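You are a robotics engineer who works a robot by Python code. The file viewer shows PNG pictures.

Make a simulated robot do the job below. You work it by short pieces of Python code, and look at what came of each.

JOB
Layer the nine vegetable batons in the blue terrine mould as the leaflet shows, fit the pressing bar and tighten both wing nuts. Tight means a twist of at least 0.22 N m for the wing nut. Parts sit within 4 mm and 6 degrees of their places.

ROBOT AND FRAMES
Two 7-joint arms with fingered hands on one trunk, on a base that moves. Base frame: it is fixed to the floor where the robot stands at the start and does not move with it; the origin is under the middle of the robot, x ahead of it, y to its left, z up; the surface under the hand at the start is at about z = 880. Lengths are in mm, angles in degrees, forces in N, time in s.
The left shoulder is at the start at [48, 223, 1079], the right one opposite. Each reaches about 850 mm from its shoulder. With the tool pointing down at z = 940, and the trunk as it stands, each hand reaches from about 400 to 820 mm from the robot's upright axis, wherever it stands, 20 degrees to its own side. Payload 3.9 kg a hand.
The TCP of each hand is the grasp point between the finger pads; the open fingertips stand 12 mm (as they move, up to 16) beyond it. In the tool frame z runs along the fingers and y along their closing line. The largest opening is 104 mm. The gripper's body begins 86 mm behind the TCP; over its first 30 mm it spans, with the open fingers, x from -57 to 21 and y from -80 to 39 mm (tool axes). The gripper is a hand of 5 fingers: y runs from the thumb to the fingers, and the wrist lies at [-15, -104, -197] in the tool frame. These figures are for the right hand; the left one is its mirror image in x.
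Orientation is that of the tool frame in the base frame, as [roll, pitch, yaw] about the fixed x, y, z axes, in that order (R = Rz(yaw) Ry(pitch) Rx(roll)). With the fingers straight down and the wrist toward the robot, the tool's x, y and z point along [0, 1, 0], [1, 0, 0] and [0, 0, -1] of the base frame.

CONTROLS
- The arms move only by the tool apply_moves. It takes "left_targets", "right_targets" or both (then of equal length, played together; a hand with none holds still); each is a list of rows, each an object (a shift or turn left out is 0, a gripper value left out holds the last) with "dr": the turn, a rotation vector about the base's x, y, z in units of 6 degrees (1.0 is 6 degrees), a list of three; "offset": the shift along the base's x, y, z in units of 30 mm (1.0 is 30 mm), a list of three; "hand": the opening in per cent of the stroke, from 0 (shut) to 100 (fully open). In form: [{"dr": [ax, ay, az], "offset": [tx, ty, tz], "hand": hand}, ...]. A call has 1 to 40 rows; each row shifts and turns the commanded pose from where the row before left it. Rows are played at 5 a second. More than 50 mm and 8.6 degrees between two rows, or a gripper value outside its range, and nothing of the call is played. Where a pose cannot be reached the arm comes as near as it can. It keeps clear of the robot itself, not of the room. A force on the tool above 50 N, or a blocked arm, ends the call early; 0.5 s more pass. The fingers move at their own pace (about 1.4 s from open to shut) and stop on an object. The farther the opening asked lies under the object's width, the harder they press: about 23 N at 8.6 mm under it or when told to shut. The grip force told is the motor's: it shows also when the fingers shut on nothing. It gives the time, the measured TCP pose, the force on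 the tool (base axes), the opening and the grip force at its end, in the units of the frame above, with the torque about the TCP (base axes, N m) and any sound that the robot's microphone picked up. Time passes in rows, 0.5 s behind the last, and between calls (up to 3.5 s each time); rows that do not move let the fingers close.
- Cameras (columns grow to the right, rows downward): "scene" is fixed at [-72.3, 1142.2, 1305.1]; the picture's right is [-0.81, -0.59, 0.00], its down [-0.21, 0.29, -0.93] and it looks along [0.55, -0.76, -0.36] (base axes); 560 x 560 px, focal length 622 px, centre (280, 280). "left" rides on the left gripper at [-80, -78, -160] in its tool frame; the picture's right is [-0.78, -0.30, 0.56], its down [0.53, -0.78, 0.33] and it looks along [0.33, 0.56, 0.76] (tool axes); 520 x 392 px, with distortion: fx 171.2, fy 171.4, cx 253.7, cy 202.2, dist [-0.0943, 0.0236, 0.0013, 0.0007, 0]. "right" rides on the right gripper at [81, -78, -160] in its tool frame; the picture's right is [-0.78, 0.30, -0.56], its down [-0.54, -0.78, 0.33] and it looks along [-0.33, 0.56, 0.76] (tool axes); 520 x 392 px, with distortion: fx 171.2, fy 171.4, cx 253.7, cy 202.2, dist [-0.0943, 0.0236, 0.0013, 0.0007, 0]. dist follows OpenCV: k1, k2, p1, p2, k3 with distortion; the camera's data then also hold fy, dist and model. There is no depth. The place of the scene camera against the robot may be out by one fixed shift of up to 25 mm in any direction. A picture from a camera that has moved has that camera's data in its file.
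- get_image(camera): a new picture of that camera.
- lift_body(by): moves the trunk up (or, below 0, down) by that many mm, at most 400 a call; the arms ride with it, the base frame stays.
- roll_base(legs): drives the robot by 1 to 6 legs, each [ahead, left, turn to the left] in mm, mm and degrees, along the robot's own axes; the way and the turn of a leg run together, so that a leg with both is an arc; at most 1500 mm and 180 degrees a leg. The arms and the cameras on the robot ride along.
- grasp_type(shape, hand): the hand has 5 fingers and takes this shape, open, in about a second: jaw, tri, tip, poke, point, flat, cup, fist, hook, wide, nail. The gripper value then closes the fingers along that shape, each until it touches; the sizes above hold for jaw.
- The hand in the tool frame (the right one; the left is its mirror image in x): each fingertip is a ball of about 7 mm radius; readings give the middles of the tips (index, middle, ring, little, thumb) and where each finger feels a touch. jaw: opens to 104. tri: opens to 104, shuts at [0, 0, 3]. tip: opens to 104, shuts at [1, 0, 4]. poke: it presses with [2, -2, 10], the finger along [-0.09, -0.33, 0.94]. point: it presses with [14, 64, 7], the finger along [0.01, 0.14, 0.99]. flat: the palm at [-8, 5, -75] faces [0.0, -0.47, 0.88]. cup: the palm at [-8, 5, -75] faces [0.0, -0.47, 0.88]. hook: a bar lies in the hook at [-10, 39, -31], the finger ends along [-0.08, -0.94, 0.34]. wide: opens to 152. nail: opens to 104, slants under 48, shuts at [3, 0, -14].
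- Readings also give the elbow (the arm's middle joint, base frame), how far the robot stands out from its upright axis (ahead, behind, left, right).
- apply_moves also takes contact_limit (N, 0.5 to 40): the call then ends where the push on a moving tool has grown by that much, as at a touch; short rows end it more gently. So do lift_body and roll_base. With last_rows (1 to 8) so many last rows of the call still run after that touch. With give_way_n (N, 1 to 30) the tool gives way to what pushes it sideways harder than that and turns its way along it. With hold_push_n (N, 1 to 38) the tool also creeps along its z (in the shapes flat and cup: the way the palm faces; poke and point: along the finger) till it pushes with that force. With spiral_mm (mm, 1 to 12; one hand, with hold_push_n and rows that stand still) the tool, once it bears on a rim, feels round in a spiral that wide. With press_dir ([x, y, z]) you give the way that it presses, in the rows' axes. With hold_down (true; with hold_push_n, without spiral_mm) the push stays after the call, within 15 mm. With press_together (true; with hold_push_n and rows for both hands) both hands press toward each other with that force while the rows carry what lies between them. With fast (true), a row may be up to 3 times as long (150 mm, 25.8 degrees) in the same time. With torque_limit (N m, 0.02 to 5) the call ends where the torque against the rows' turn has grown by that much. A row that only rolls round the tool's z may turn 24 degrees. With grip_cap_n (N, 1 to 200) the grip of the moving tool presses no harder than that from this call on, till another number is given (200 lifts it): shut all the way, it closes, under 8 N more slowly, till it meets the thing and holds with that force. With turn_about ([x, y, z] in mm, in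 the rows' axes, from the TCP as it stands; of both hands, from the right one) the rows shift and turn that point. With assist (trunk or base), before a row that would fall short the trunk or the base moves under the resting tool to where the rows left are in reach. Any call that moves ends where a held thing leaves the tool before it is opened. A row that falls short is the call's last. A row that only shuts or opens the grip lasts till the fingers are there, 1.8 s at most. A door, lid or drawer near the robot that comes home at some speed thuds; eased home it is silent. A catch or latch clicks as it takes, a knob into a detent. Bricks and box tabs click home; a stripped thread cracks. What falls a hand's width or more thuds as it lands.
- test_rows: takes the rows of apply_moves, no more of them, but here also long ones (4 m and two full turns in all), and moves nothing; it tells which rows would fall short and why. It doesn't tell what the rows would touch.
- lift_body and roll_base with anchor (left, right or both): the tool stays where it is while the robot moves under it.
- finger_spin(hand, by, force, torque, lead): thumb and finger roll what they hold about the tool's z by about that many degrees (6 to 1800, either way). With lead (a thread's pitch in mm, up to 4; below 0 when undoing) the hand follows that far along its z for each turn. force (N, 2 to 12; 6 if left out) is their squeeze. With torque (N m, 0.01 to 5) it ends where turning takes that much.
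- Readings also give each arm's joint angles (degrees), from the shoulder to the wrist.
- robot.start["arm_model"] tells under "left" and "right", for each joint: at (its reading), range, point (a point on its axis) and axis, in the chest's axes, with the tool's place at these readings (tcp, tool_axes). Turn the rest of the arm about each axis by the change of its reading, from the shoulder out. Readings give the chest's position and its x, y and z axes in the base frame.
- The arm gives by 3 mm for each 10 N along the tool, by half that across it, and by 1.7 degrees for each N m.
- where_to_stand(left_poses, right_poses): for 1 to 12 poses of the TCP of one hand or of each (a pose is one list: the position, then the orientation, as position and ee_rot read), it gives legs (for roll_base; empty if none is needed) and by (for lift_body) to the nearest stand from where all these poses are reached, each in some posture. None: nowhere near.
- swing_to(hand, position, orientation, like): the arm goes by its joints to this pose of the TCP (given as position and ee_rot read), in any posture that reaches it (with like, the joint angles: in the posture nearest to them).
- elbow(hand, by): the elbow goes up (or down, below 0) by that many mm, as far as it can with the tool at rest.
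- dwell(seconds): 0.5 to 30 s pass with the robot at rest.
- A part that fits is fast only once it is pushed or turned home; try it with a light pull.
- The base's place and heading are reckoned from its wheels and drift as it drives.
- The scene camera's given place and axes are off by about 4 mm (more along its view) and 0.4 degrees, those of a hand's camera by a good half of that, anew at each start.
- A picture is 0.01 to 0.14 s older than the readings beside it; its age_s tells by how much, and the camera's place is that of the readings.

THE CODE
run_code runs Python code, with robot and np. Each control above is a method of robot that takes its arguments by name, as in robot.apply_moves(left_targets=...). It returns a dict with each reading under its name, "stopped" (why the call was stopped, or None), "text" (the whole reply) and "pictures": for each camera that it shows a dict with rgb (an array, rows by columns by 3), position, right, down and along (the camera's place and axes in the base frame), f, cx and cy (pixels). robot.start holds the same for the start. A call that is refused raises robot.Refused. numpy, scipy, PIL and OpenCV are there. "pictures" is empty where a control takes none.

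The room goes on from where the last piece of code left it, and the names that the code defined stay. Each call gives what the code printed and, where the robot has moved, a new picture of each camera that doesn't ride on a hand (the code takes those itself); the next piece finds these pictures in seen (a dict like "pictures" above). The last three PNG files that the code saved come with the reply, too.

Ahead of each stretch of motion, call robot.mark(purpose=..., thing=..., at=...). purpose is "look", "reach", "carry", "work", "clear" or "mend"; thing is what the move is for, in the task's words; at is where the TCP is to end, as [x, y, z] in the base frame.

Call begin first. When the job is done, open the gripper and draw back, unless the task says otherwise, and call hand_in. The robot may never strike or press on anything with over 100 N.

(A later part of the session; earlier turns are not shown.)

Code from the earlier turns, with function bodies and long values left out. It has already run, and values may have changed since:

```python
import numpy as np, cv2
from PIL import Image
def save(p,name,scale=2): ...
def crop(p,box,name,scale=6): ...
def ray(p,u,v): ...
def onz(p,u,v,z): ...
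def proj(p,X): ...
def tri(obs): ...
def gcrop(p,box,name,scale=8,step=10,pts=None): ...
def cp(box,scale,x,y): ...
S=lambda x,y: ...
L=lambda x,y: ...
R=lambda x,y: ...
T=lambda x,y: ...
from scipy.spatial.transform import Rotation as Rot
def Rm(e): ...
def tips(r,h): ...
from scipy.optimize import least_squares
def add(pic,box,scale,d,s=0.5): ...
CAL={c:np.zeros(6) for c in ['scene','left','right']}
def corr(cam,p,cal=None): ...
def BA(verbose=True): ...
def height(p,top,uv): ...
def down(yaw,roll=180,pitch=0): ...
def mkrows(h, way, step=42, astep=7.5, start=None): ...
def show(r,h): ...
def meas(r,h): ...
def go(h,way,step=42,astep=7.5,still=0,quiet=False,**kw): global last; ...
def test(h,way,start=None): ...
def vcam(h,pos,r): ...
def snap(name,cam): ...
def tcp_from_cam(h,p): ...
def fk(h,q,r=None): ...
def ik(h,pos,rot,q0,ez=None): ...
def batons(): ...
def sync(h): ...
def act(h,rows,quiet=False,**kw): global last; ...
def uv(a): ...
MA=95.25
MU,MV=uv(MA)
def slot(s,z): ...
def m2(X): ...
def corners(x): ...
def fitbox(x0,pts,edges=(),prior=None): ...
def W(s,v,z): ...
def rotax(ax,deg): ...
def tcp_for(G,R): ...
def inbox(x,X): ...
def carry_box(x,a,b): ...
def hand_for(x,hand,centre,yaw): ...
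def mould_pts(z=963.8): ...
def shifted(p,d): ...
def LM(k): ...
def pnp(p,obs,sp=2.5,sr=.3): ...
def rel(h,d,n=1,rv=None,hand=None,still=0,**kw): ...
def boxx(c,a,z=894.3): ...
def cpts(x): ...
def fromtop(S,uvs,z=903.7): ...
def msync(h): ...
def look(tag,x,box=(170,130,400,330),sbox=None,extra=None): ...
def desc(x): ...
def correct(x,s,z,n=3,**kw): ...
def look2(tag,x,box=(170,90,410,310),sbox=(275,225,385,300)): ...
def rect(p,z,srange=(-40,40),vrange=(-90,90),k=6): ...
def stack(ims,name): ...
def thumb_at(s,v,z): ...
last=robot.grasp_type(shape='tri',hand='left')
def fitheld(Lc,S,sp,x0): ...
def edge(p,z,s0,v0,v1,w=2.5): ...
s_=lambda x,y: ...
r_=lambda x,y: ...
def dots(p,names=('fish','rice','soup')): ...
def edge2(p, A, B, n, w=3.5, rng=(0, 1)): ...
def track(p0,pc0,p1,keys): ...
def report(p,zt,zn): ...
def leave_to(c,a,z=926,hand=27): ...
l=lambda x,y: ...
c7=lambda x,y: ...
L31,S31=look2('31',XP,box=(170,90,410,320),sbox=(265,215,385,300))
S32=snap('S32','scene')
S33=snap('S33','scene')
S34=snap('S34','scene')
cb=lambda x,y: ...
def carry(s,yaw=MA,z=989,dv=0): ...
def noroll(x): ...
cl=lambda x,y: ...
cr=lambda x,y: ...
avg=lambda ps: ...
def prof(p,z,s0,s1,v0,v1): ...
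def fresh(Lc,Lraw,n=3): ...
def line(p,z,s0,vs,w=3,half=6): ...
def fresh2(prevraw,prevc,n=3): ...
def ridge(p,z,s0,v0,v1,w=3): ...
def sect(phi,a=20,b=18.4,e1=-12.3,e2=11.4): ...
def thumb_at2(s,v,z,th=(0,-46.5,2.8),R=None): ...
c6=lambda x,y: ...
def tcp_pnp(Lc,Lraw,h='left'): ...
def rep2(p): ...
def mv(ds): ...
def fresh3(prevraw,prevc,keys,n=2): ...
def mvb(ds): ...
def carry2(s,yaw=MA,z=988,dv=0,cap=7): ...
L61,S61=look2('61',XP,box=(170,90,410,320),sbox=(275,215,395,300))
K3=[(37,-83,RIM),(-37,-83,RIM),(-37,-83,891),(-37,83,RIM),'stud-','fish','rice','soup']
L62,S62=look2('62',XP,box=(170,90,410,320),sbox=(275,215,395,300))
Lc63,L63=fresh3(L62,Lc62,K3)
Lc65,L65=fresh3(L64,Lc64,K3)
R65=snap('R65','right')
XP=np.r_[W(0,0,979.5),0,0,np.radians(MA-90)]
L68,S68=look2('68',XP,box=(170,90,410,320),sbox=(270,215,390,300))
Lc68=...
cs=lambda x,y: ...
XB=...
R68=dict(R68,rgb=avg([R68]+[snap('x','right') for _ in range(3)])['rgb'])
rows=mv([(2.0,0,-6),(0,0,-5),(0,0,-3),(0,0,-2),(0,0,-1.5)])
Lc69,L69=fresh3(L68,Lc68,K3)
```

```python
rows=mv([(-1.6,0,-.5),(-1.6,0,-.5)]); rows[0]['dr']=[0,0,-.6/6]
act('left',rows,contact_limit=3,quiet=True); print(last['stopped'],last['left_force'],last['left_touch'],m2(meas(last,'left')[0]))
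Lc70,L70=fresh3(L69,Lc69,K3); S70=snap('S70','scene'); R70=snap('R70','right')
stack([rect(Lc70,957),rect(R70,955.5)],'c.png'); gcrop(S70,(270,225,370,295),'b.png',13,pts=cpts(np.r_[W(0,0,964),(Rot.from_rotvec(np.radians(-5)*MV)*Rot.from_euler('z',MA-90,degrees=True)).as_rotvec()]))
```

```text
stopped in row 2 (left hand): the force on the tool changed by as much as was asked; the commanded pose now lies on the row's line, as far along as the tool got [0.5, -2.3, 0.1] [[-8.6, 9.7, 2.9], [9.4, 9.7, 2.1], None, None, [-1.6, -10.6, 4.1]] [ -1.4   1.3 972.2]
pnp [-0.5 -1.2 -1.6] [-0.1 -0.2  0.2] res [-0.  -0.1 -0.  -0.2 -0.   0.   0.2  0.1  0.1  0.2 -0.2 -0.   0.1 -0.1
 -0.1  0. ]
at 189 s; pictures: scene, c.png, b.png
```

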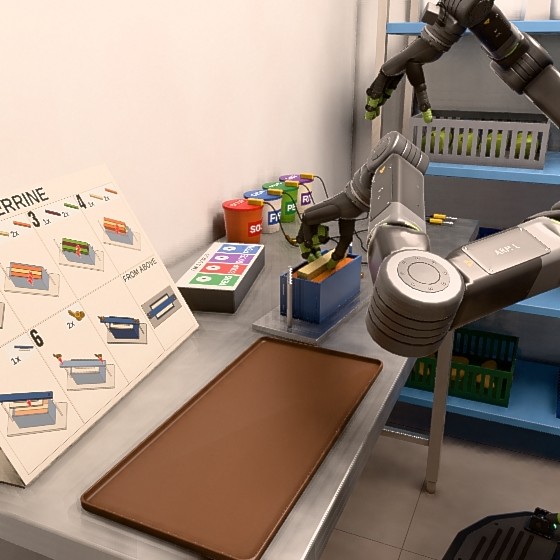

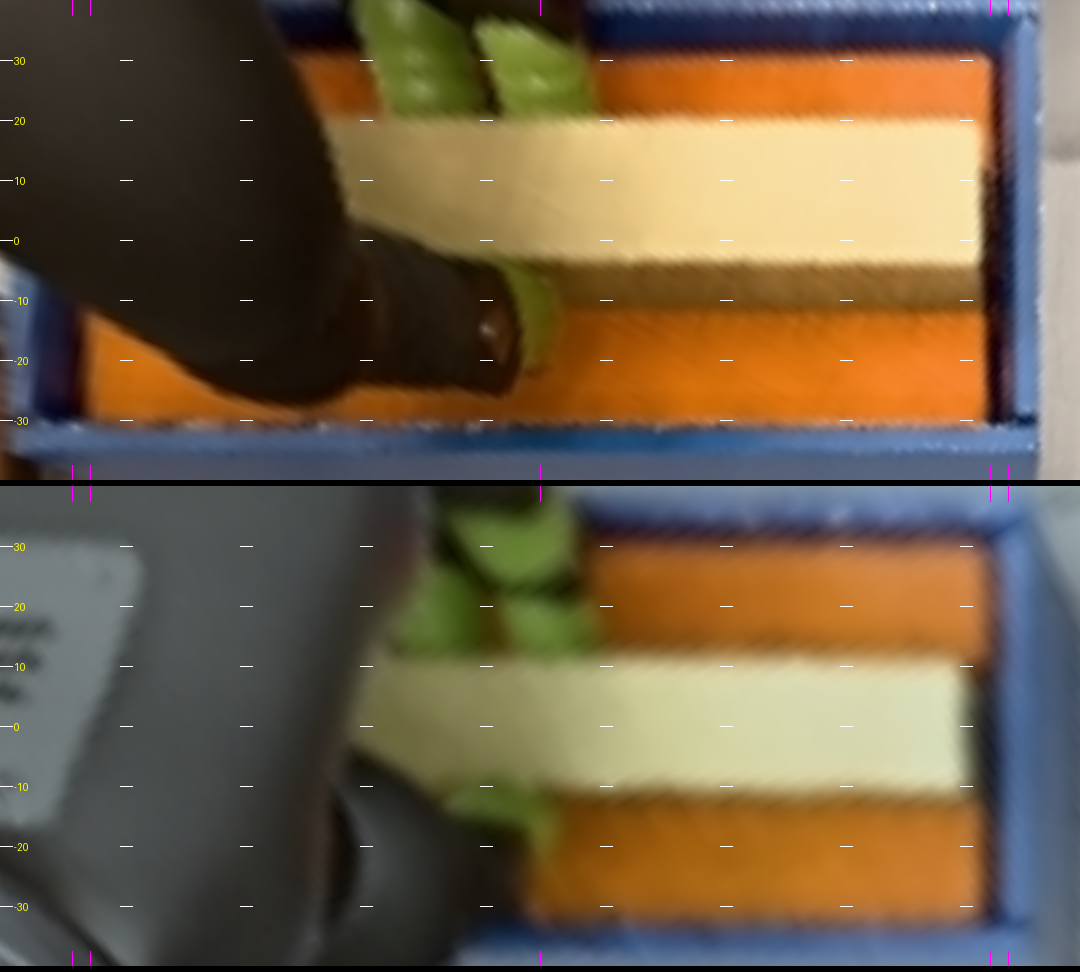

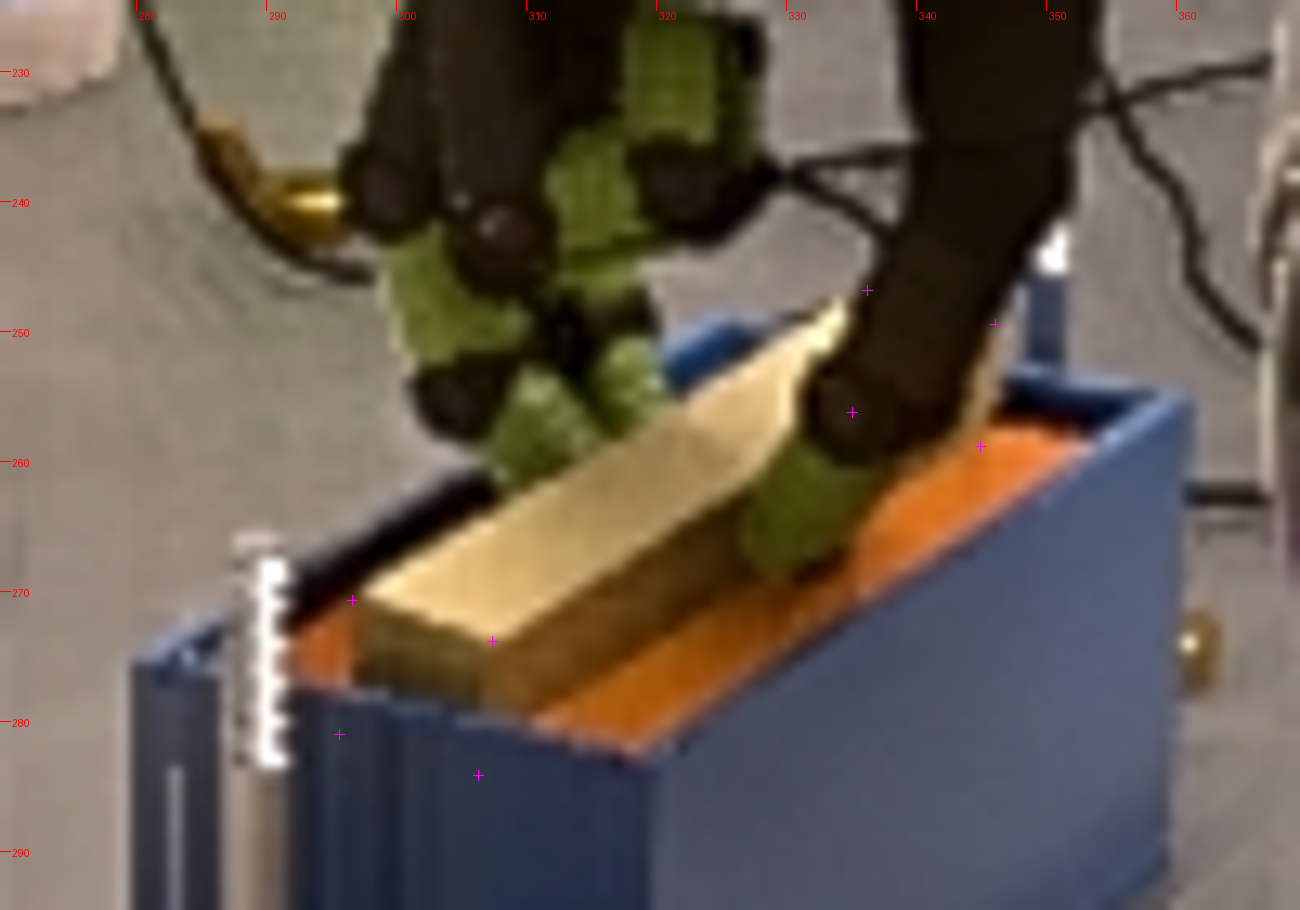

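```python
rows=mv([(1.2,-1.4,-.5),(1.0,0,-.8)])
for r_ in rows: r_['dr']=(3*MV/6).tolist()
act('left',rows+[{'offset':[0,0,0]}]*2,quiet=True); print(last['stopped'],last['left_mean force'],last['left_touch'],m2(meas(last,'left')[0]))
Lc71,L71=fresh3(L70,Lc70,K3); S71=snap('S71','scene'); R71=snap('R71','right')
stack([rect(Lc71,957),rect(R71,955.5)],'c.png'); gcrop(S71,(270,225,370,295),'b.png',13,pts=cpts(np.r_[W(0,0,963.5),0,0,np.radians(MA-90)]))
```

```text
None [-0.12, 0.22, 0.53] [[-8.7, 10.2, 2.7], [9.3, 10.0, 3.3], None, None, [0.1, -9.8, 2.9]] [  2.4   0.2 970.3]
pnp [ 0.4 -1.8 -1.4] [-0.1 -0.2  0.1] res [-0.1  0.2  0.1  0.4 -0.3  0.2  0.4 -0.3  0.2 -0.5 -0.1 -0.  -0.1  0.
 -0.1  0.1]
at 190 s; pictures: scene, c.png, b.png
```

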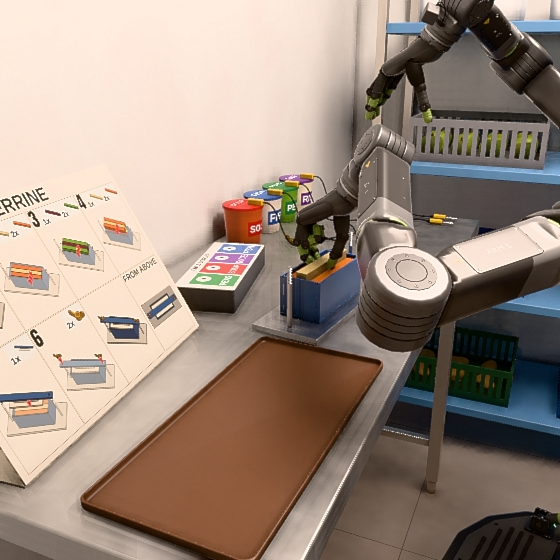

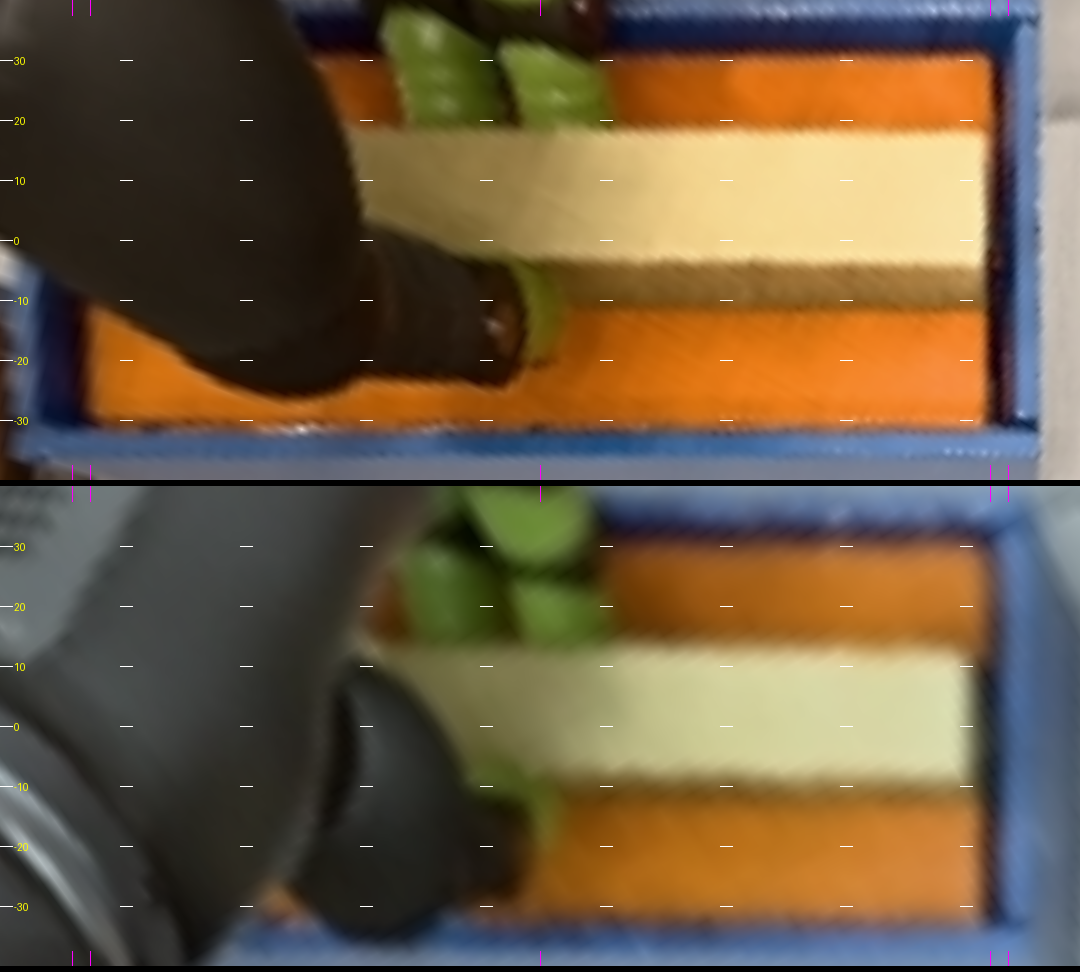

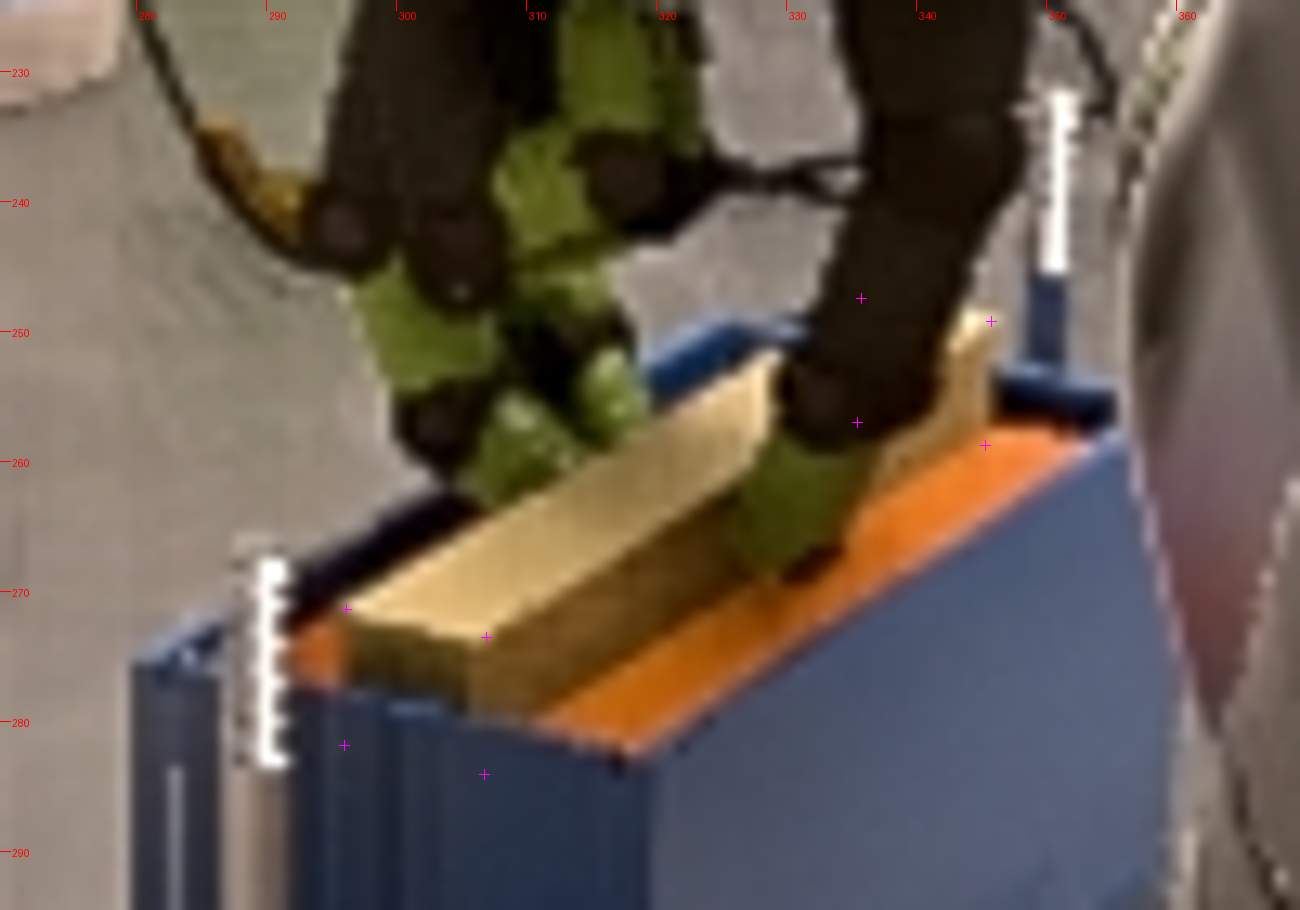

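```python
robot.mark(purpose='clear',thing='yellow baton',at=last['left_position'])
act('left',[{'hand':23}])
Lc72,L72=fresh3(L71,Lc71,K3); S72=snap('S72','scene'); R72=snap('R72','right')
stack([rect(Lc72,957),rect(R72,955.5)],'c.png'); gcrop(S72,(270,225,370,295),'b.png',13)
```

```text
t 191.2 stopped None
  left_position [449.8, 277.3, 970.4]
  left_ee_rot [179.2, 0.3, 94.4]
  left_force [0.4, -0.3, 0.2]
  left_mean force [0.46, -0.03, 0.52]
  left_moment [0.01, 0.01, -0.03]
  left_finger_gap 21.8
  left_gripper_force 0.2
  left_shape tri
  left_fingertips [[-8.9, 17.4, 3.8], [9.4, 18.2, 4.6], [25.8, -6.2, -65.7], [36.9, -5.1, -70.5], [-0.2, -18.6, 3.2]]
  left_touch [None, None, None, None, [-4.0, -21.6, 11.5]]
  left_joint angles [77.7, 66.0, -48.3, 128.7, 64.6, -94.7, 57.6]
  left joints allow a turn about the tool's z of [220.0, -130.0]
pnp [ 0.4 -1.7 -1.1] [-0.1 -0.2  0.1] res [ 0.  -0.2 -0.  -0.  -0.1 -0.1  0.1  0.1  0.   0.1 -0.  -0.  -0.  -0.
 -0.  -0. ]
at 191 s; pictures: scene, c.png, b.png
```

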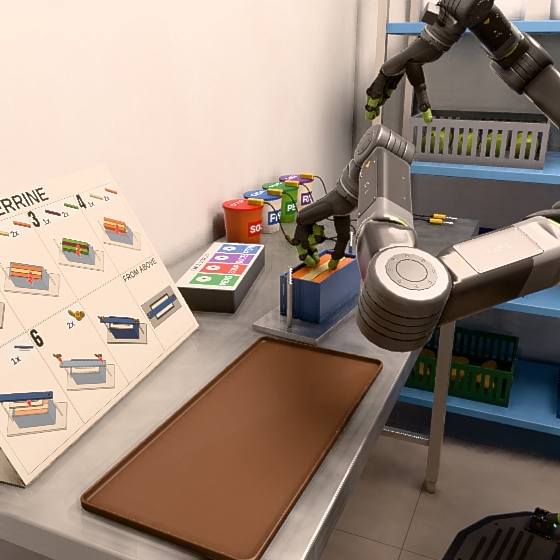

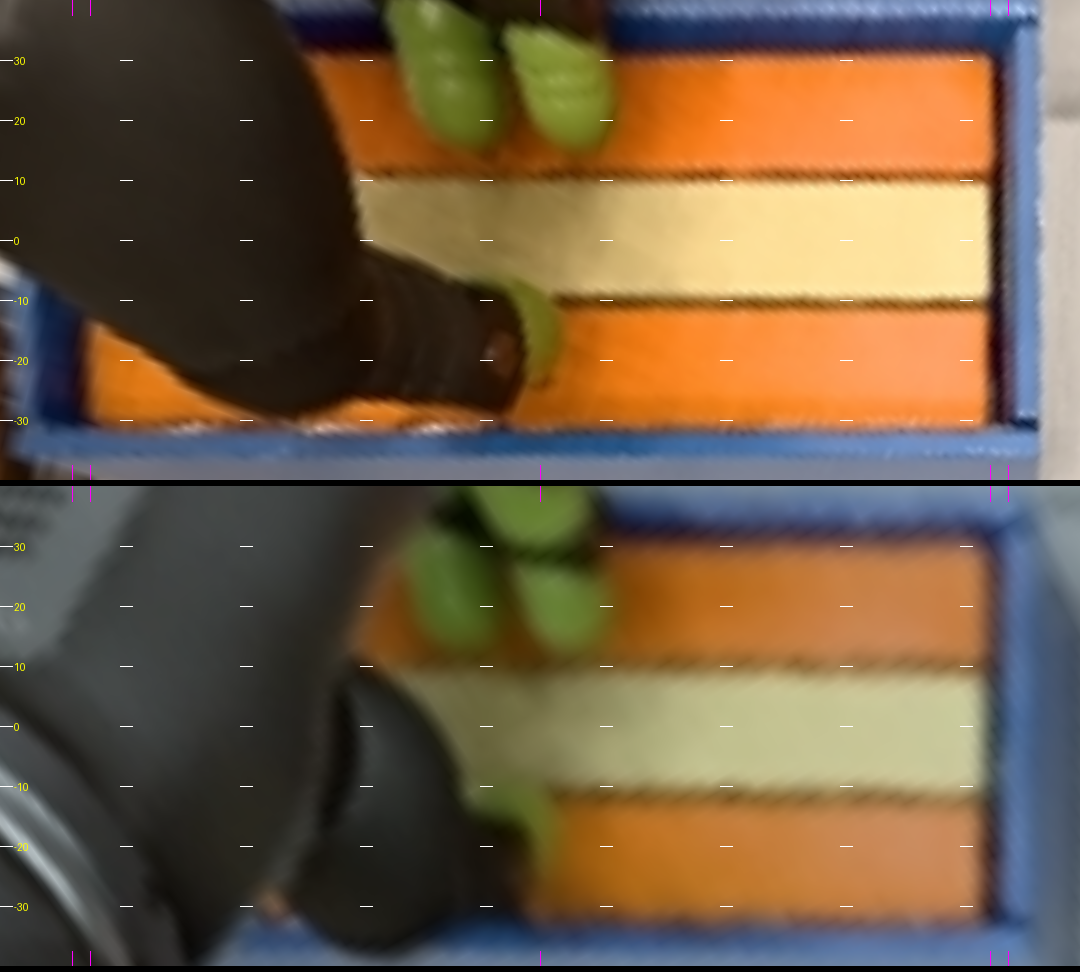

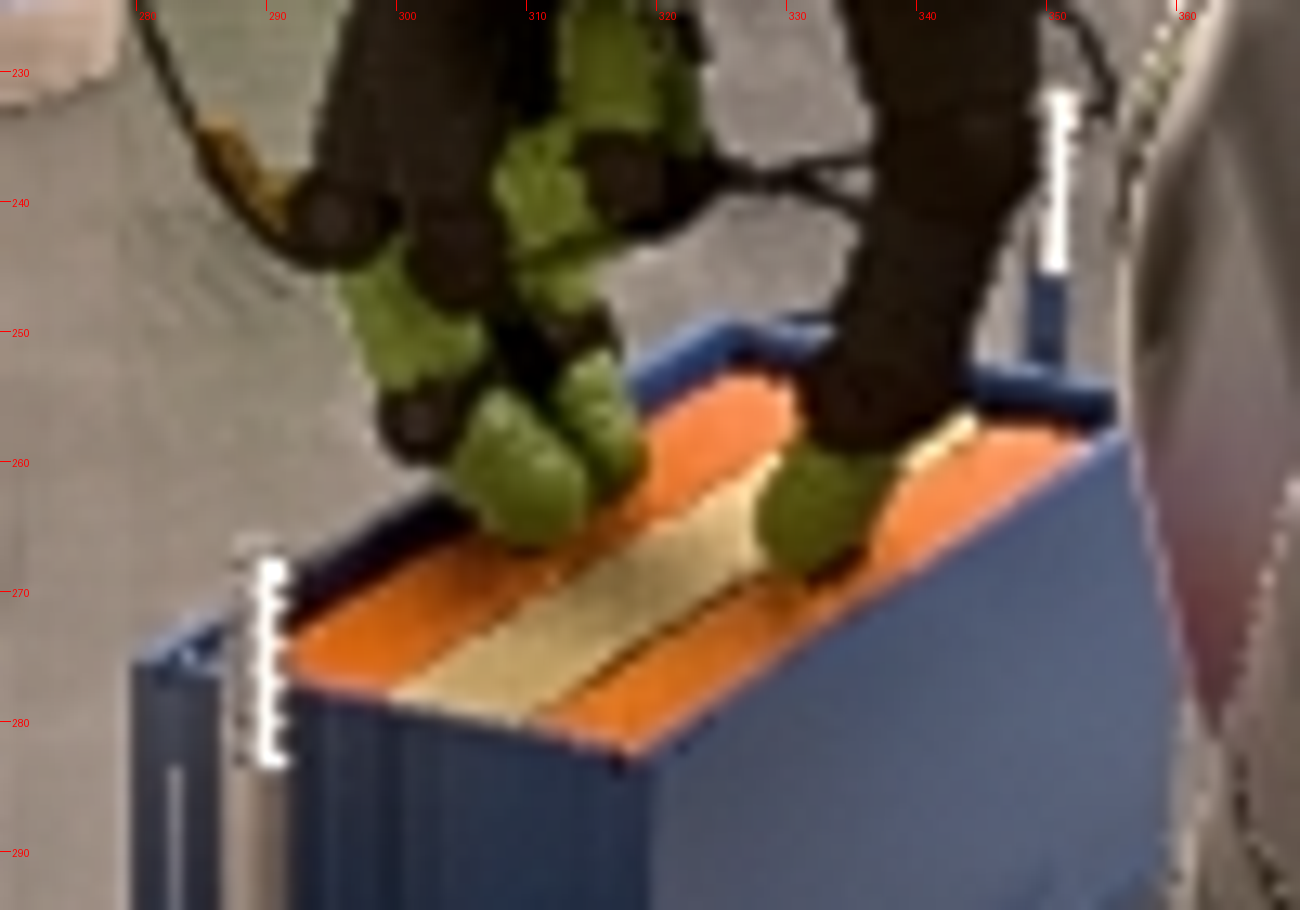

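```python
NA=np.array([471.9,93.1,891.]); NB=np.array([711.6,-20.4,889.])
def zoom(p,X,half,scale,pts=None):
    u,v=np.round(proj(p,X)[0]).astype(int); box=(u-half,v-half,u+half,v+half); gcrop(p,box,'tmp.png',scale,step=5,pts=pts); return Image.open('tmp.png').copy(),box
def sheet(items,name,cols=3):
    w=max(i.width for i in items); h=max(i.height for i in items); o=Image.new('RGB',(w*cols,h*((len(items)+cols-1)//cols)))
    for k,i in enumerate(items): o.paste(i,((k%cols)*w,(k//cols)*h))
    o.save(name)
Ra=dict(R72,rgb=avg([snap('x','right') for _ in range(5)])['rgb']); Sa=dict(S72,rgb=avg([snap('x','scene') for _ in range(5)])['rgb'])
its=[zoom(p,NA+[0,0,3],22,12,pts=NA[None]) for p in (Lc63,Lc65,Lc72,Ra)]+[zoom(Sa,NB+[0,0,3],22,12,pts=NB[None]),zoom(Ra,NB,22,12,pts=NB[None])]
print([b for i,b in its]); sheet([i for i,b in its],'a.png')
save(Ra,'b.png') if False else Image.fromarray(Ra['rgb']).resize((1560,1176),Image.BICUBIC).save('b.png')
gcrop(Sa,(350,195,470,285),'c.png',12)
```

```text
[(np.int64(373), np.int64(136), np.int64(417), np.int64(180)), (np.int64(355), np.int64(120), np.int64(399), np.int64(164)), (np.int64(383), np.int64(144), np.int64(427), np.int64(188)), (np.int64(154), np.int64(212), np.int64(198), np.int64(256)), (np.int64(271), np.int64(216), np.int64(315), np.int64(260)), (np.int64(220), np.int64(167), np.int64(264), np.int64(211))]
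at 191 s; pictures: a.png, b.png, c.png
```

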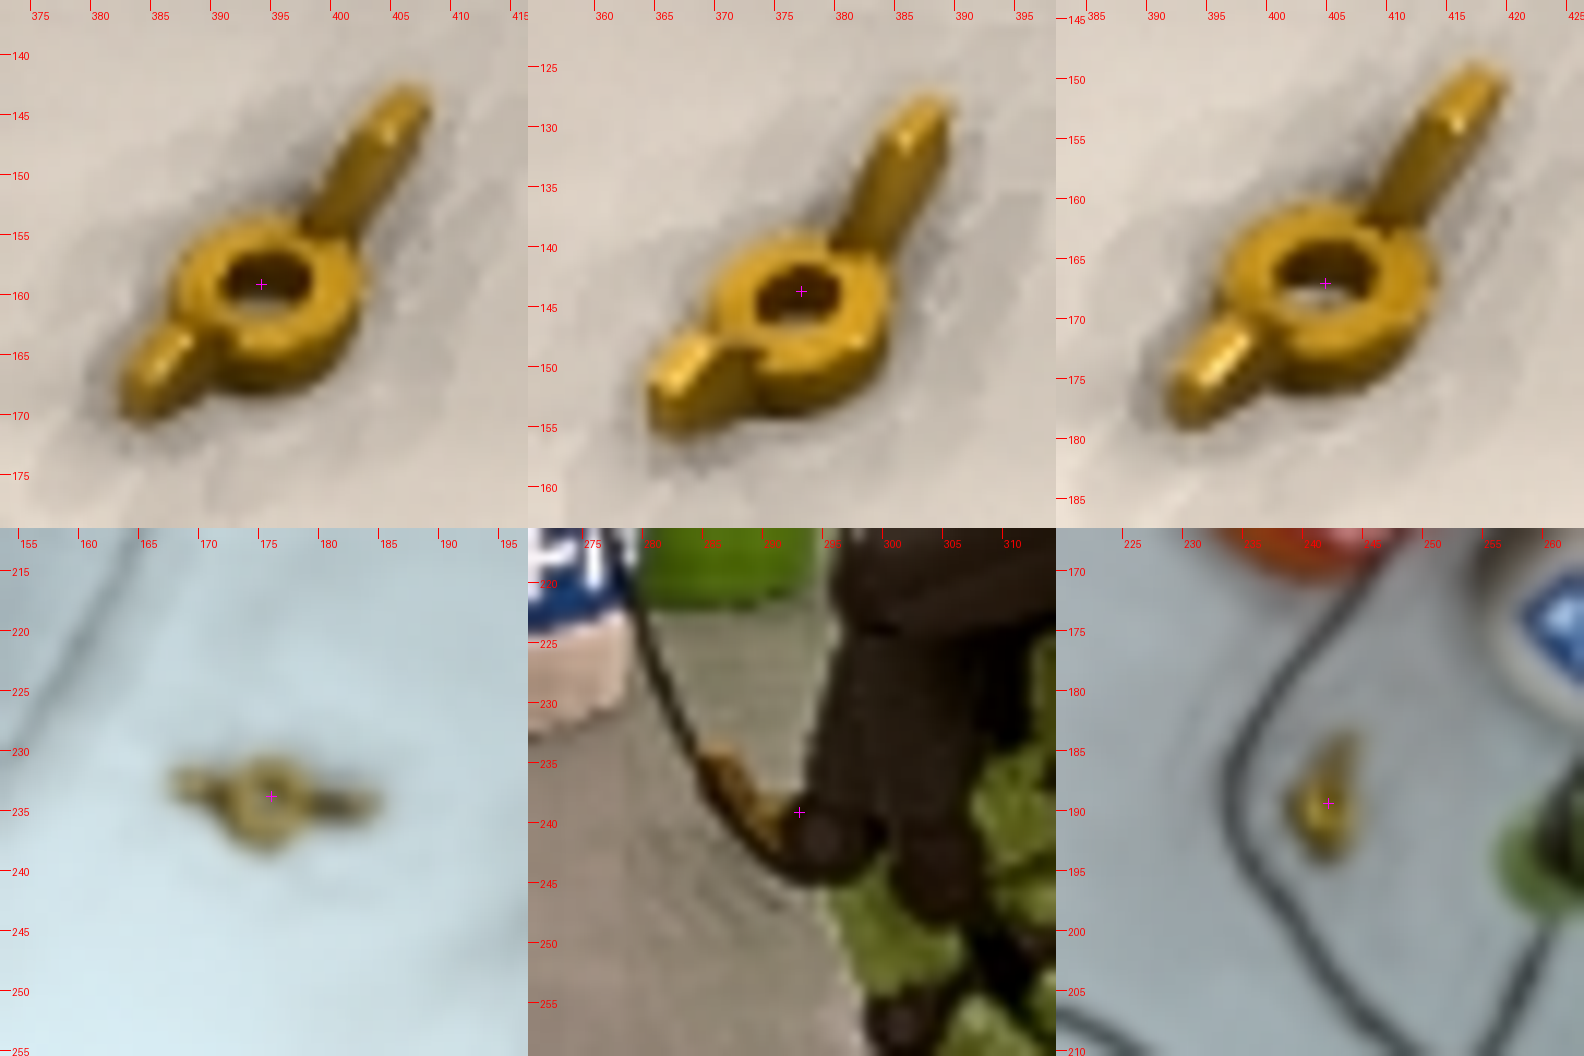

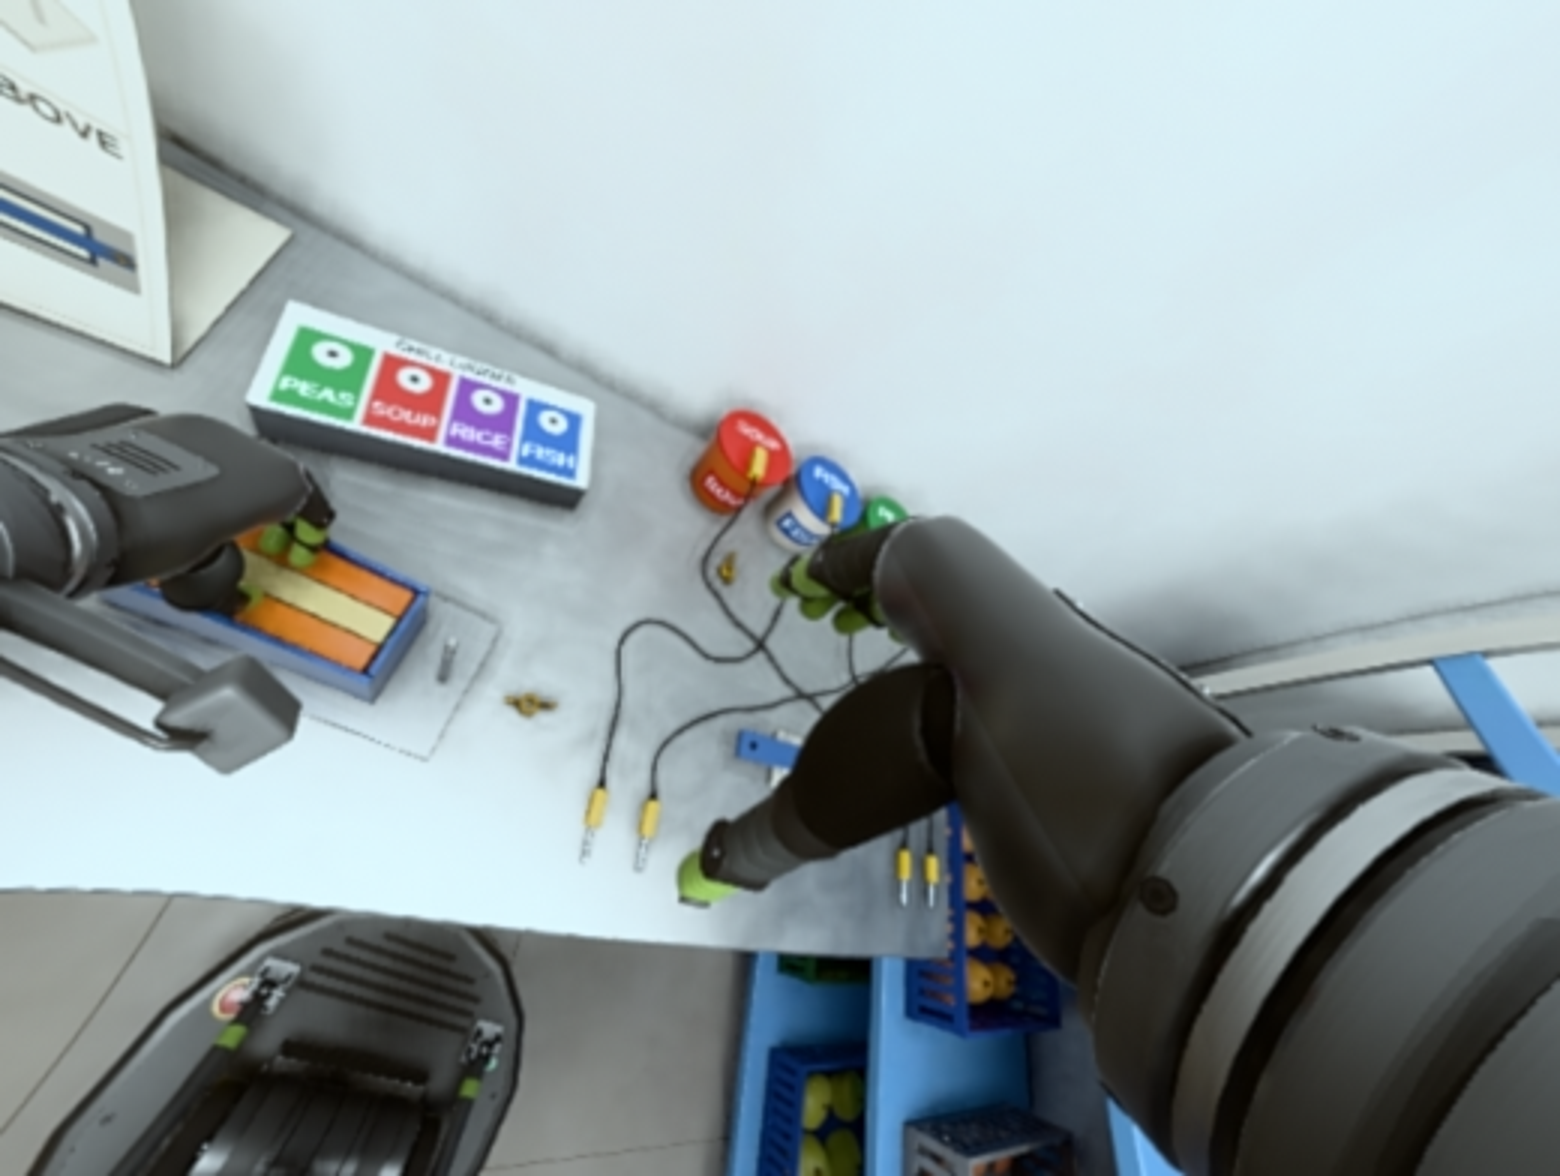

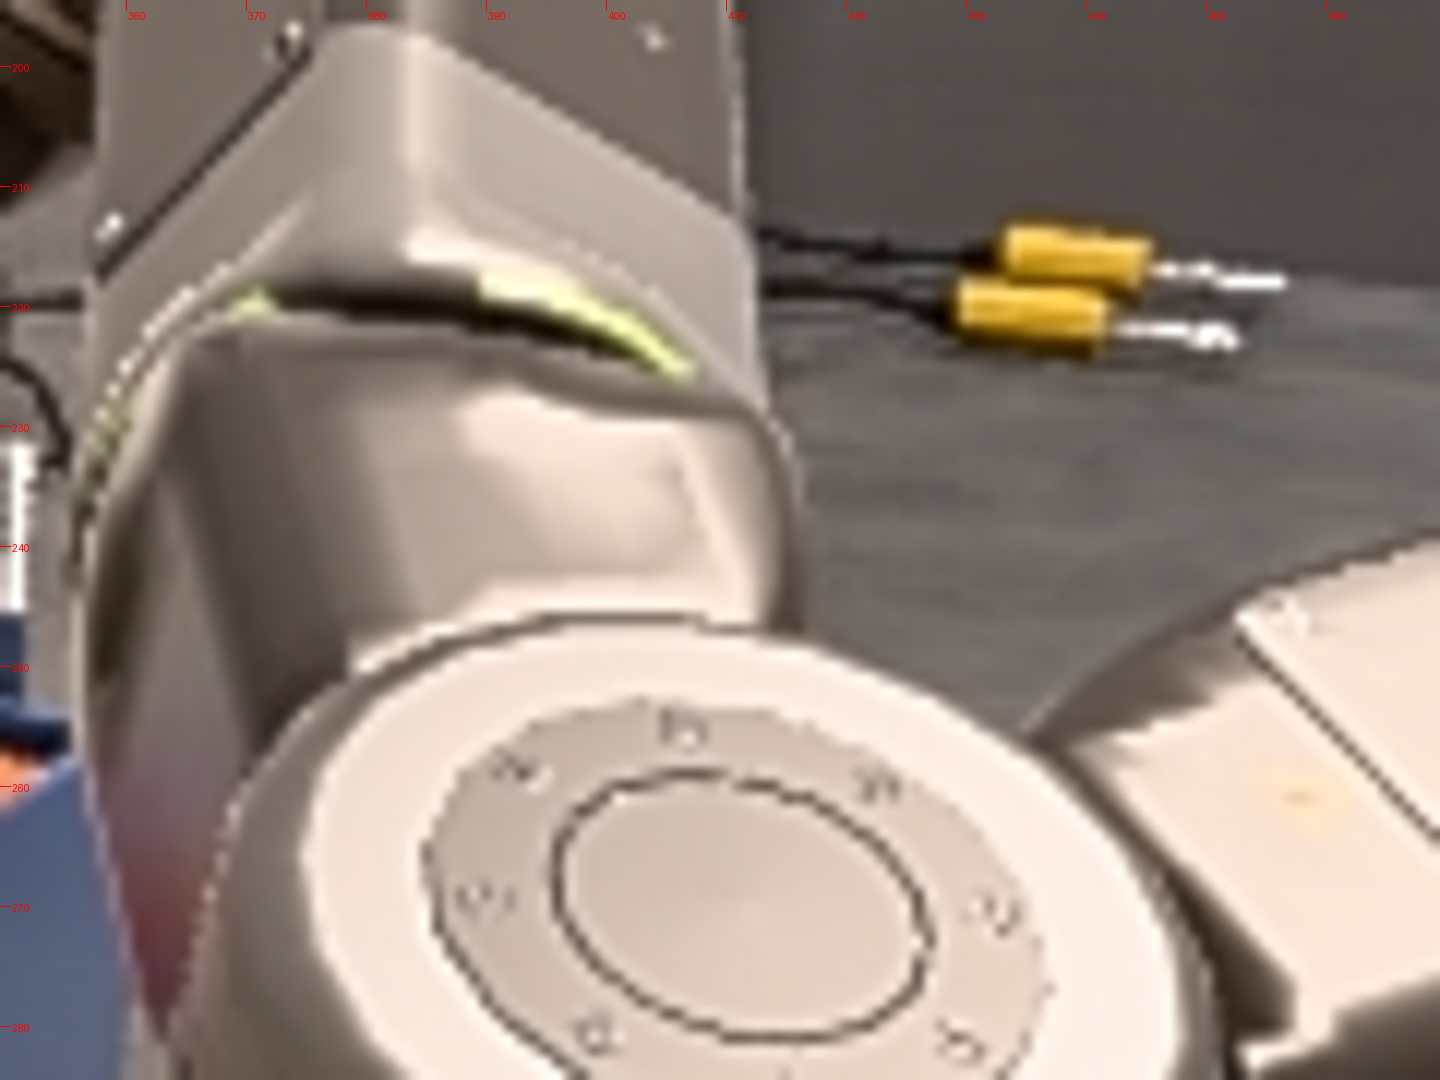

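```python
Sb=dict(S32,rgb=avg([S31,S32,S33,S34])['rgb'])
gcrop(Sb,(355,198,425,250),'c.png',20,step=5)
z=lambda box,x,y: cp(box,12,x,y)
b1,b2,b3,b4=(373,136),(355,120),(383,144),(154,212)
tipF=tri([(Lc63,z(b1,412,100)),(Lc65,z(b2,928-528,110)),(Lc72,z(b3,1484-1056,78)),(Ra,z(b4,367,803-528))]) if False else None
def tri2(obs):
    f=lambda X:np.concatenate([proj(p,X)[0]-q for p,q in obs]); s=least_squares(f,NA); return s.x,np.round(s.fun,1)
print('hole',tri2([(Lc63,z(b1,266,280)),(Lc65,z(b2,798-528,293)),(Lc72,z(b3,1326-1056,272)),(Ra,z(b4,272,795-528))]))
print('tip far',tri2([(Lc63,z(b1,412,100)),(Lc65,z(b2,928-528,110)),(Lc72,z(b3,1484-1056,78)),(Ra,z(b4,367,803-528))]))
print('tip near',tri2([(Lc63,z(b1,152,372)),(Lc65,z(b2,678-528,375)),(Lc72,z(b3,1203-1056,378)),(Ra,z(b4,183,783-528))]))
for q in [(170,290),(362,275),(220,283),(312,277)]: print(np.round(onz(Lc63,*z(b1,*q),891)-NA,1))
Sn=dict(S61,rgb=avg([S61,S62])['rgb']); i,b=zoom(Sn,NB+[0,0,5],14,36,pts=np.array([NB,NB+[0,0,10],NB-[0,0,7]])); i.save('a.png'); print(b)
```

```text
hole (array([472.2,  92.9, 891.4]), array([-0.3,  0. ,  0.3, -0.5, -0. ,  0.5,  0.1,  0. ]))
tip far (array([477.7,  75.8, 902.6]), array([-0.6,  0.2,  0.4, -0.9,  0.1,  0.8,  0.3, -0.1]))
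tip near (array([464.2, 110.9, 901. ]), array([-0.4, -0. ,  0.1, -0.1,  0.3,  0.2,  0. , -0.4]))
[4.6 7.2 0. ]
[-4.3 -7.9  0. ]
[2.5 3.  0. ]
[-1.9 -4.2  0. ]
(np.int64(279), np.int64(223), np.int64(307), np.int64(251))
at 191 s; pictures: c.png, tmp.png, a.png
```

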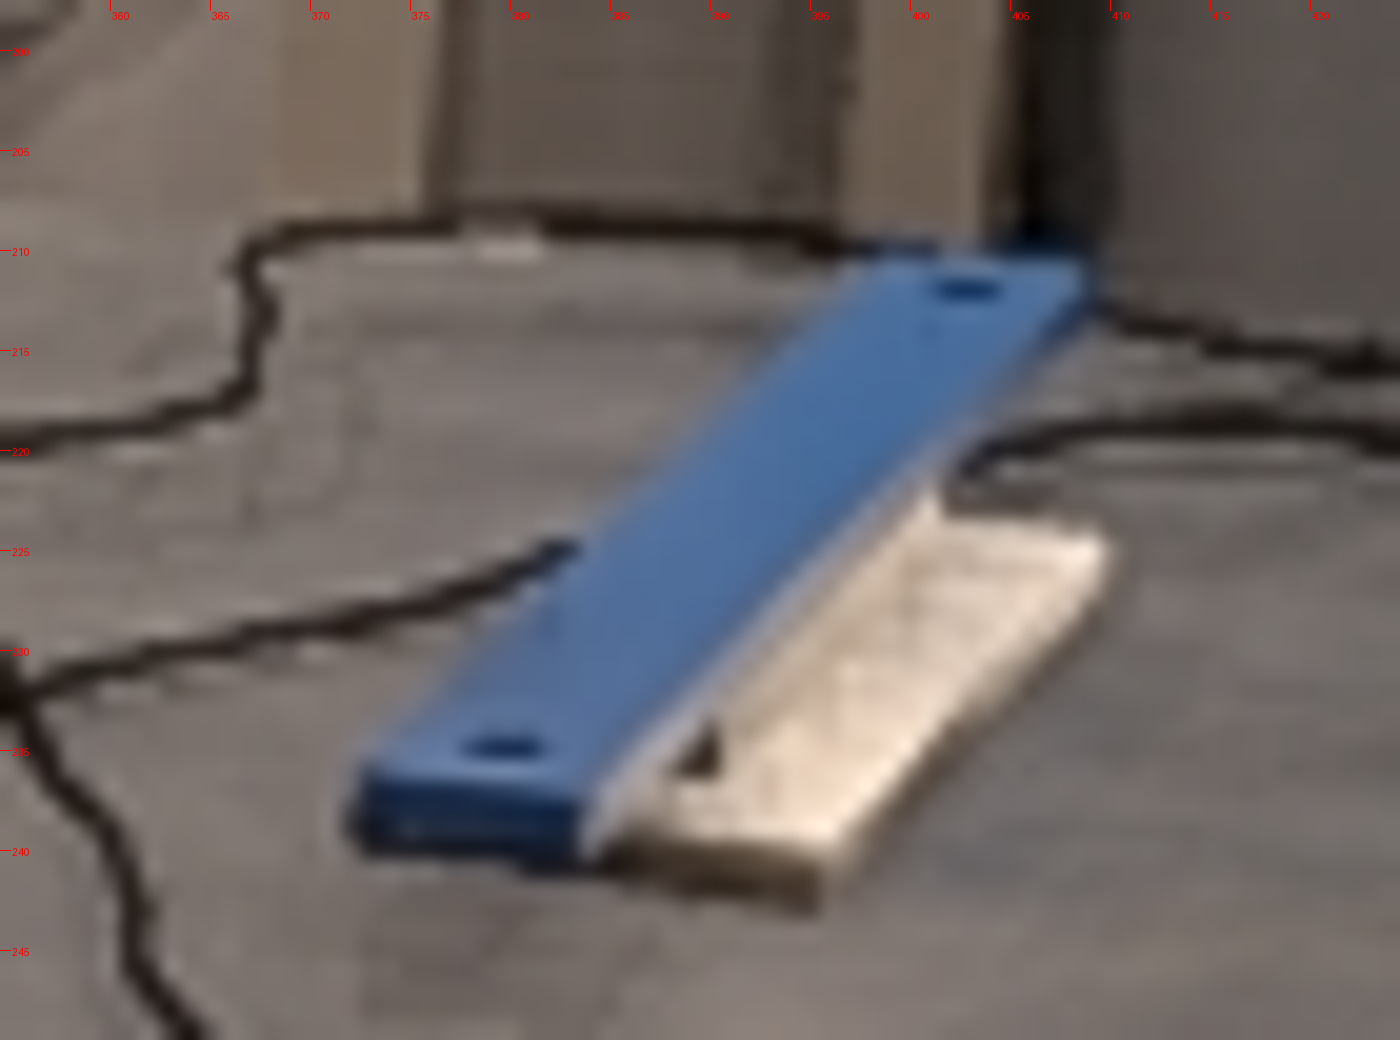

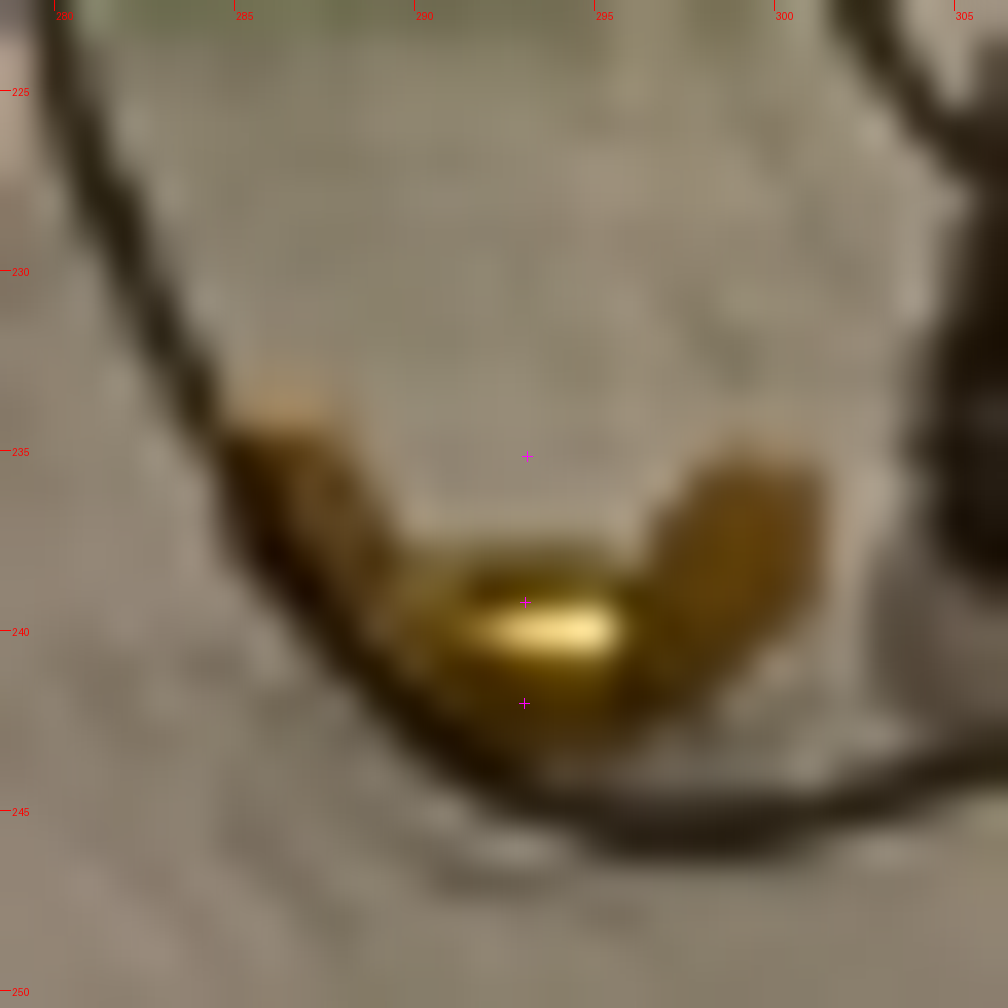

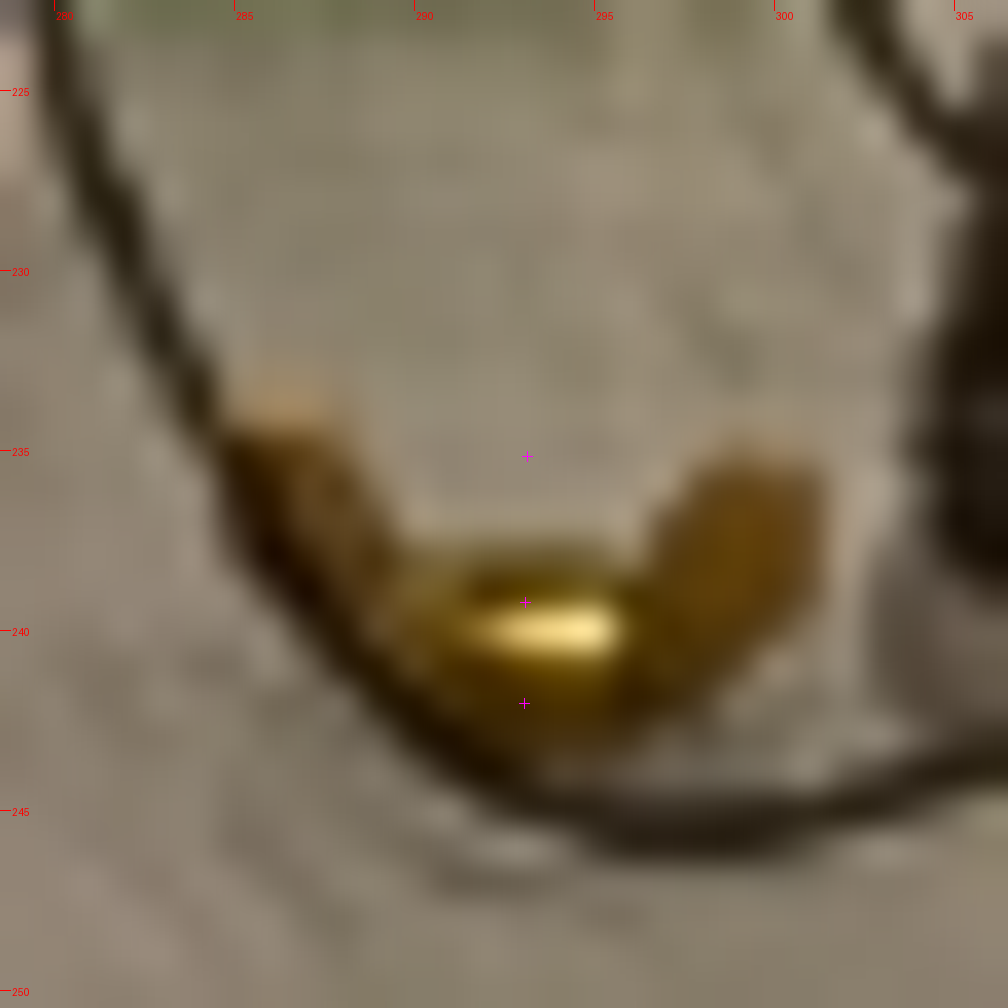

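```python
print(CAL)
S=avg([snap('S80','scene') for _ in range(3)]); R80=avg([snap('R80','right') for _ in range(3)]); L80=avg([snap('L80','left') for _ in range(3)])
Image.fromarray(S['rgb']).resize((1120,1120),Image.BICUBIC).save('s.png')
Image.fromarray(R80['rgb']).resize((1560,1176),Image.BICUBIC).save('r.png')
Image.fromarray(L80['rgb']).resize((1560,1176),Image.BICUBIC).save('l.png')
print(robot.start['arm_model']['right']['range'],robot.start['arm_model']['left']['range'])
```

```text
{'scene': array([-13.3,   6.2,  14.5,   0.2,   0.4,  -0. ]), 'left': array([ 0.6,  0. ,  0.1, -0.1,  0.4,  0. ]), 'right': array([-0.4, -0.5,  1.1, -0.1,  0.1,  0.1])}
[[-66.0, 170.0], [-23.0, 147.0], [-147.0, 147.0], [2.0, 144.0], [-164.0, 164.0], [-115.0, 115.0], [-172.0, 172.0]] [[-66.0, 170.0], [-23.0, 147.0], [-147.0, 147.0], [2.0, 144.0], [-164.0, 164.0], [-115.0, 115.0], [-172.0, 172.0]]
at 191 s; pictures: s.png, r.png, l.png
```

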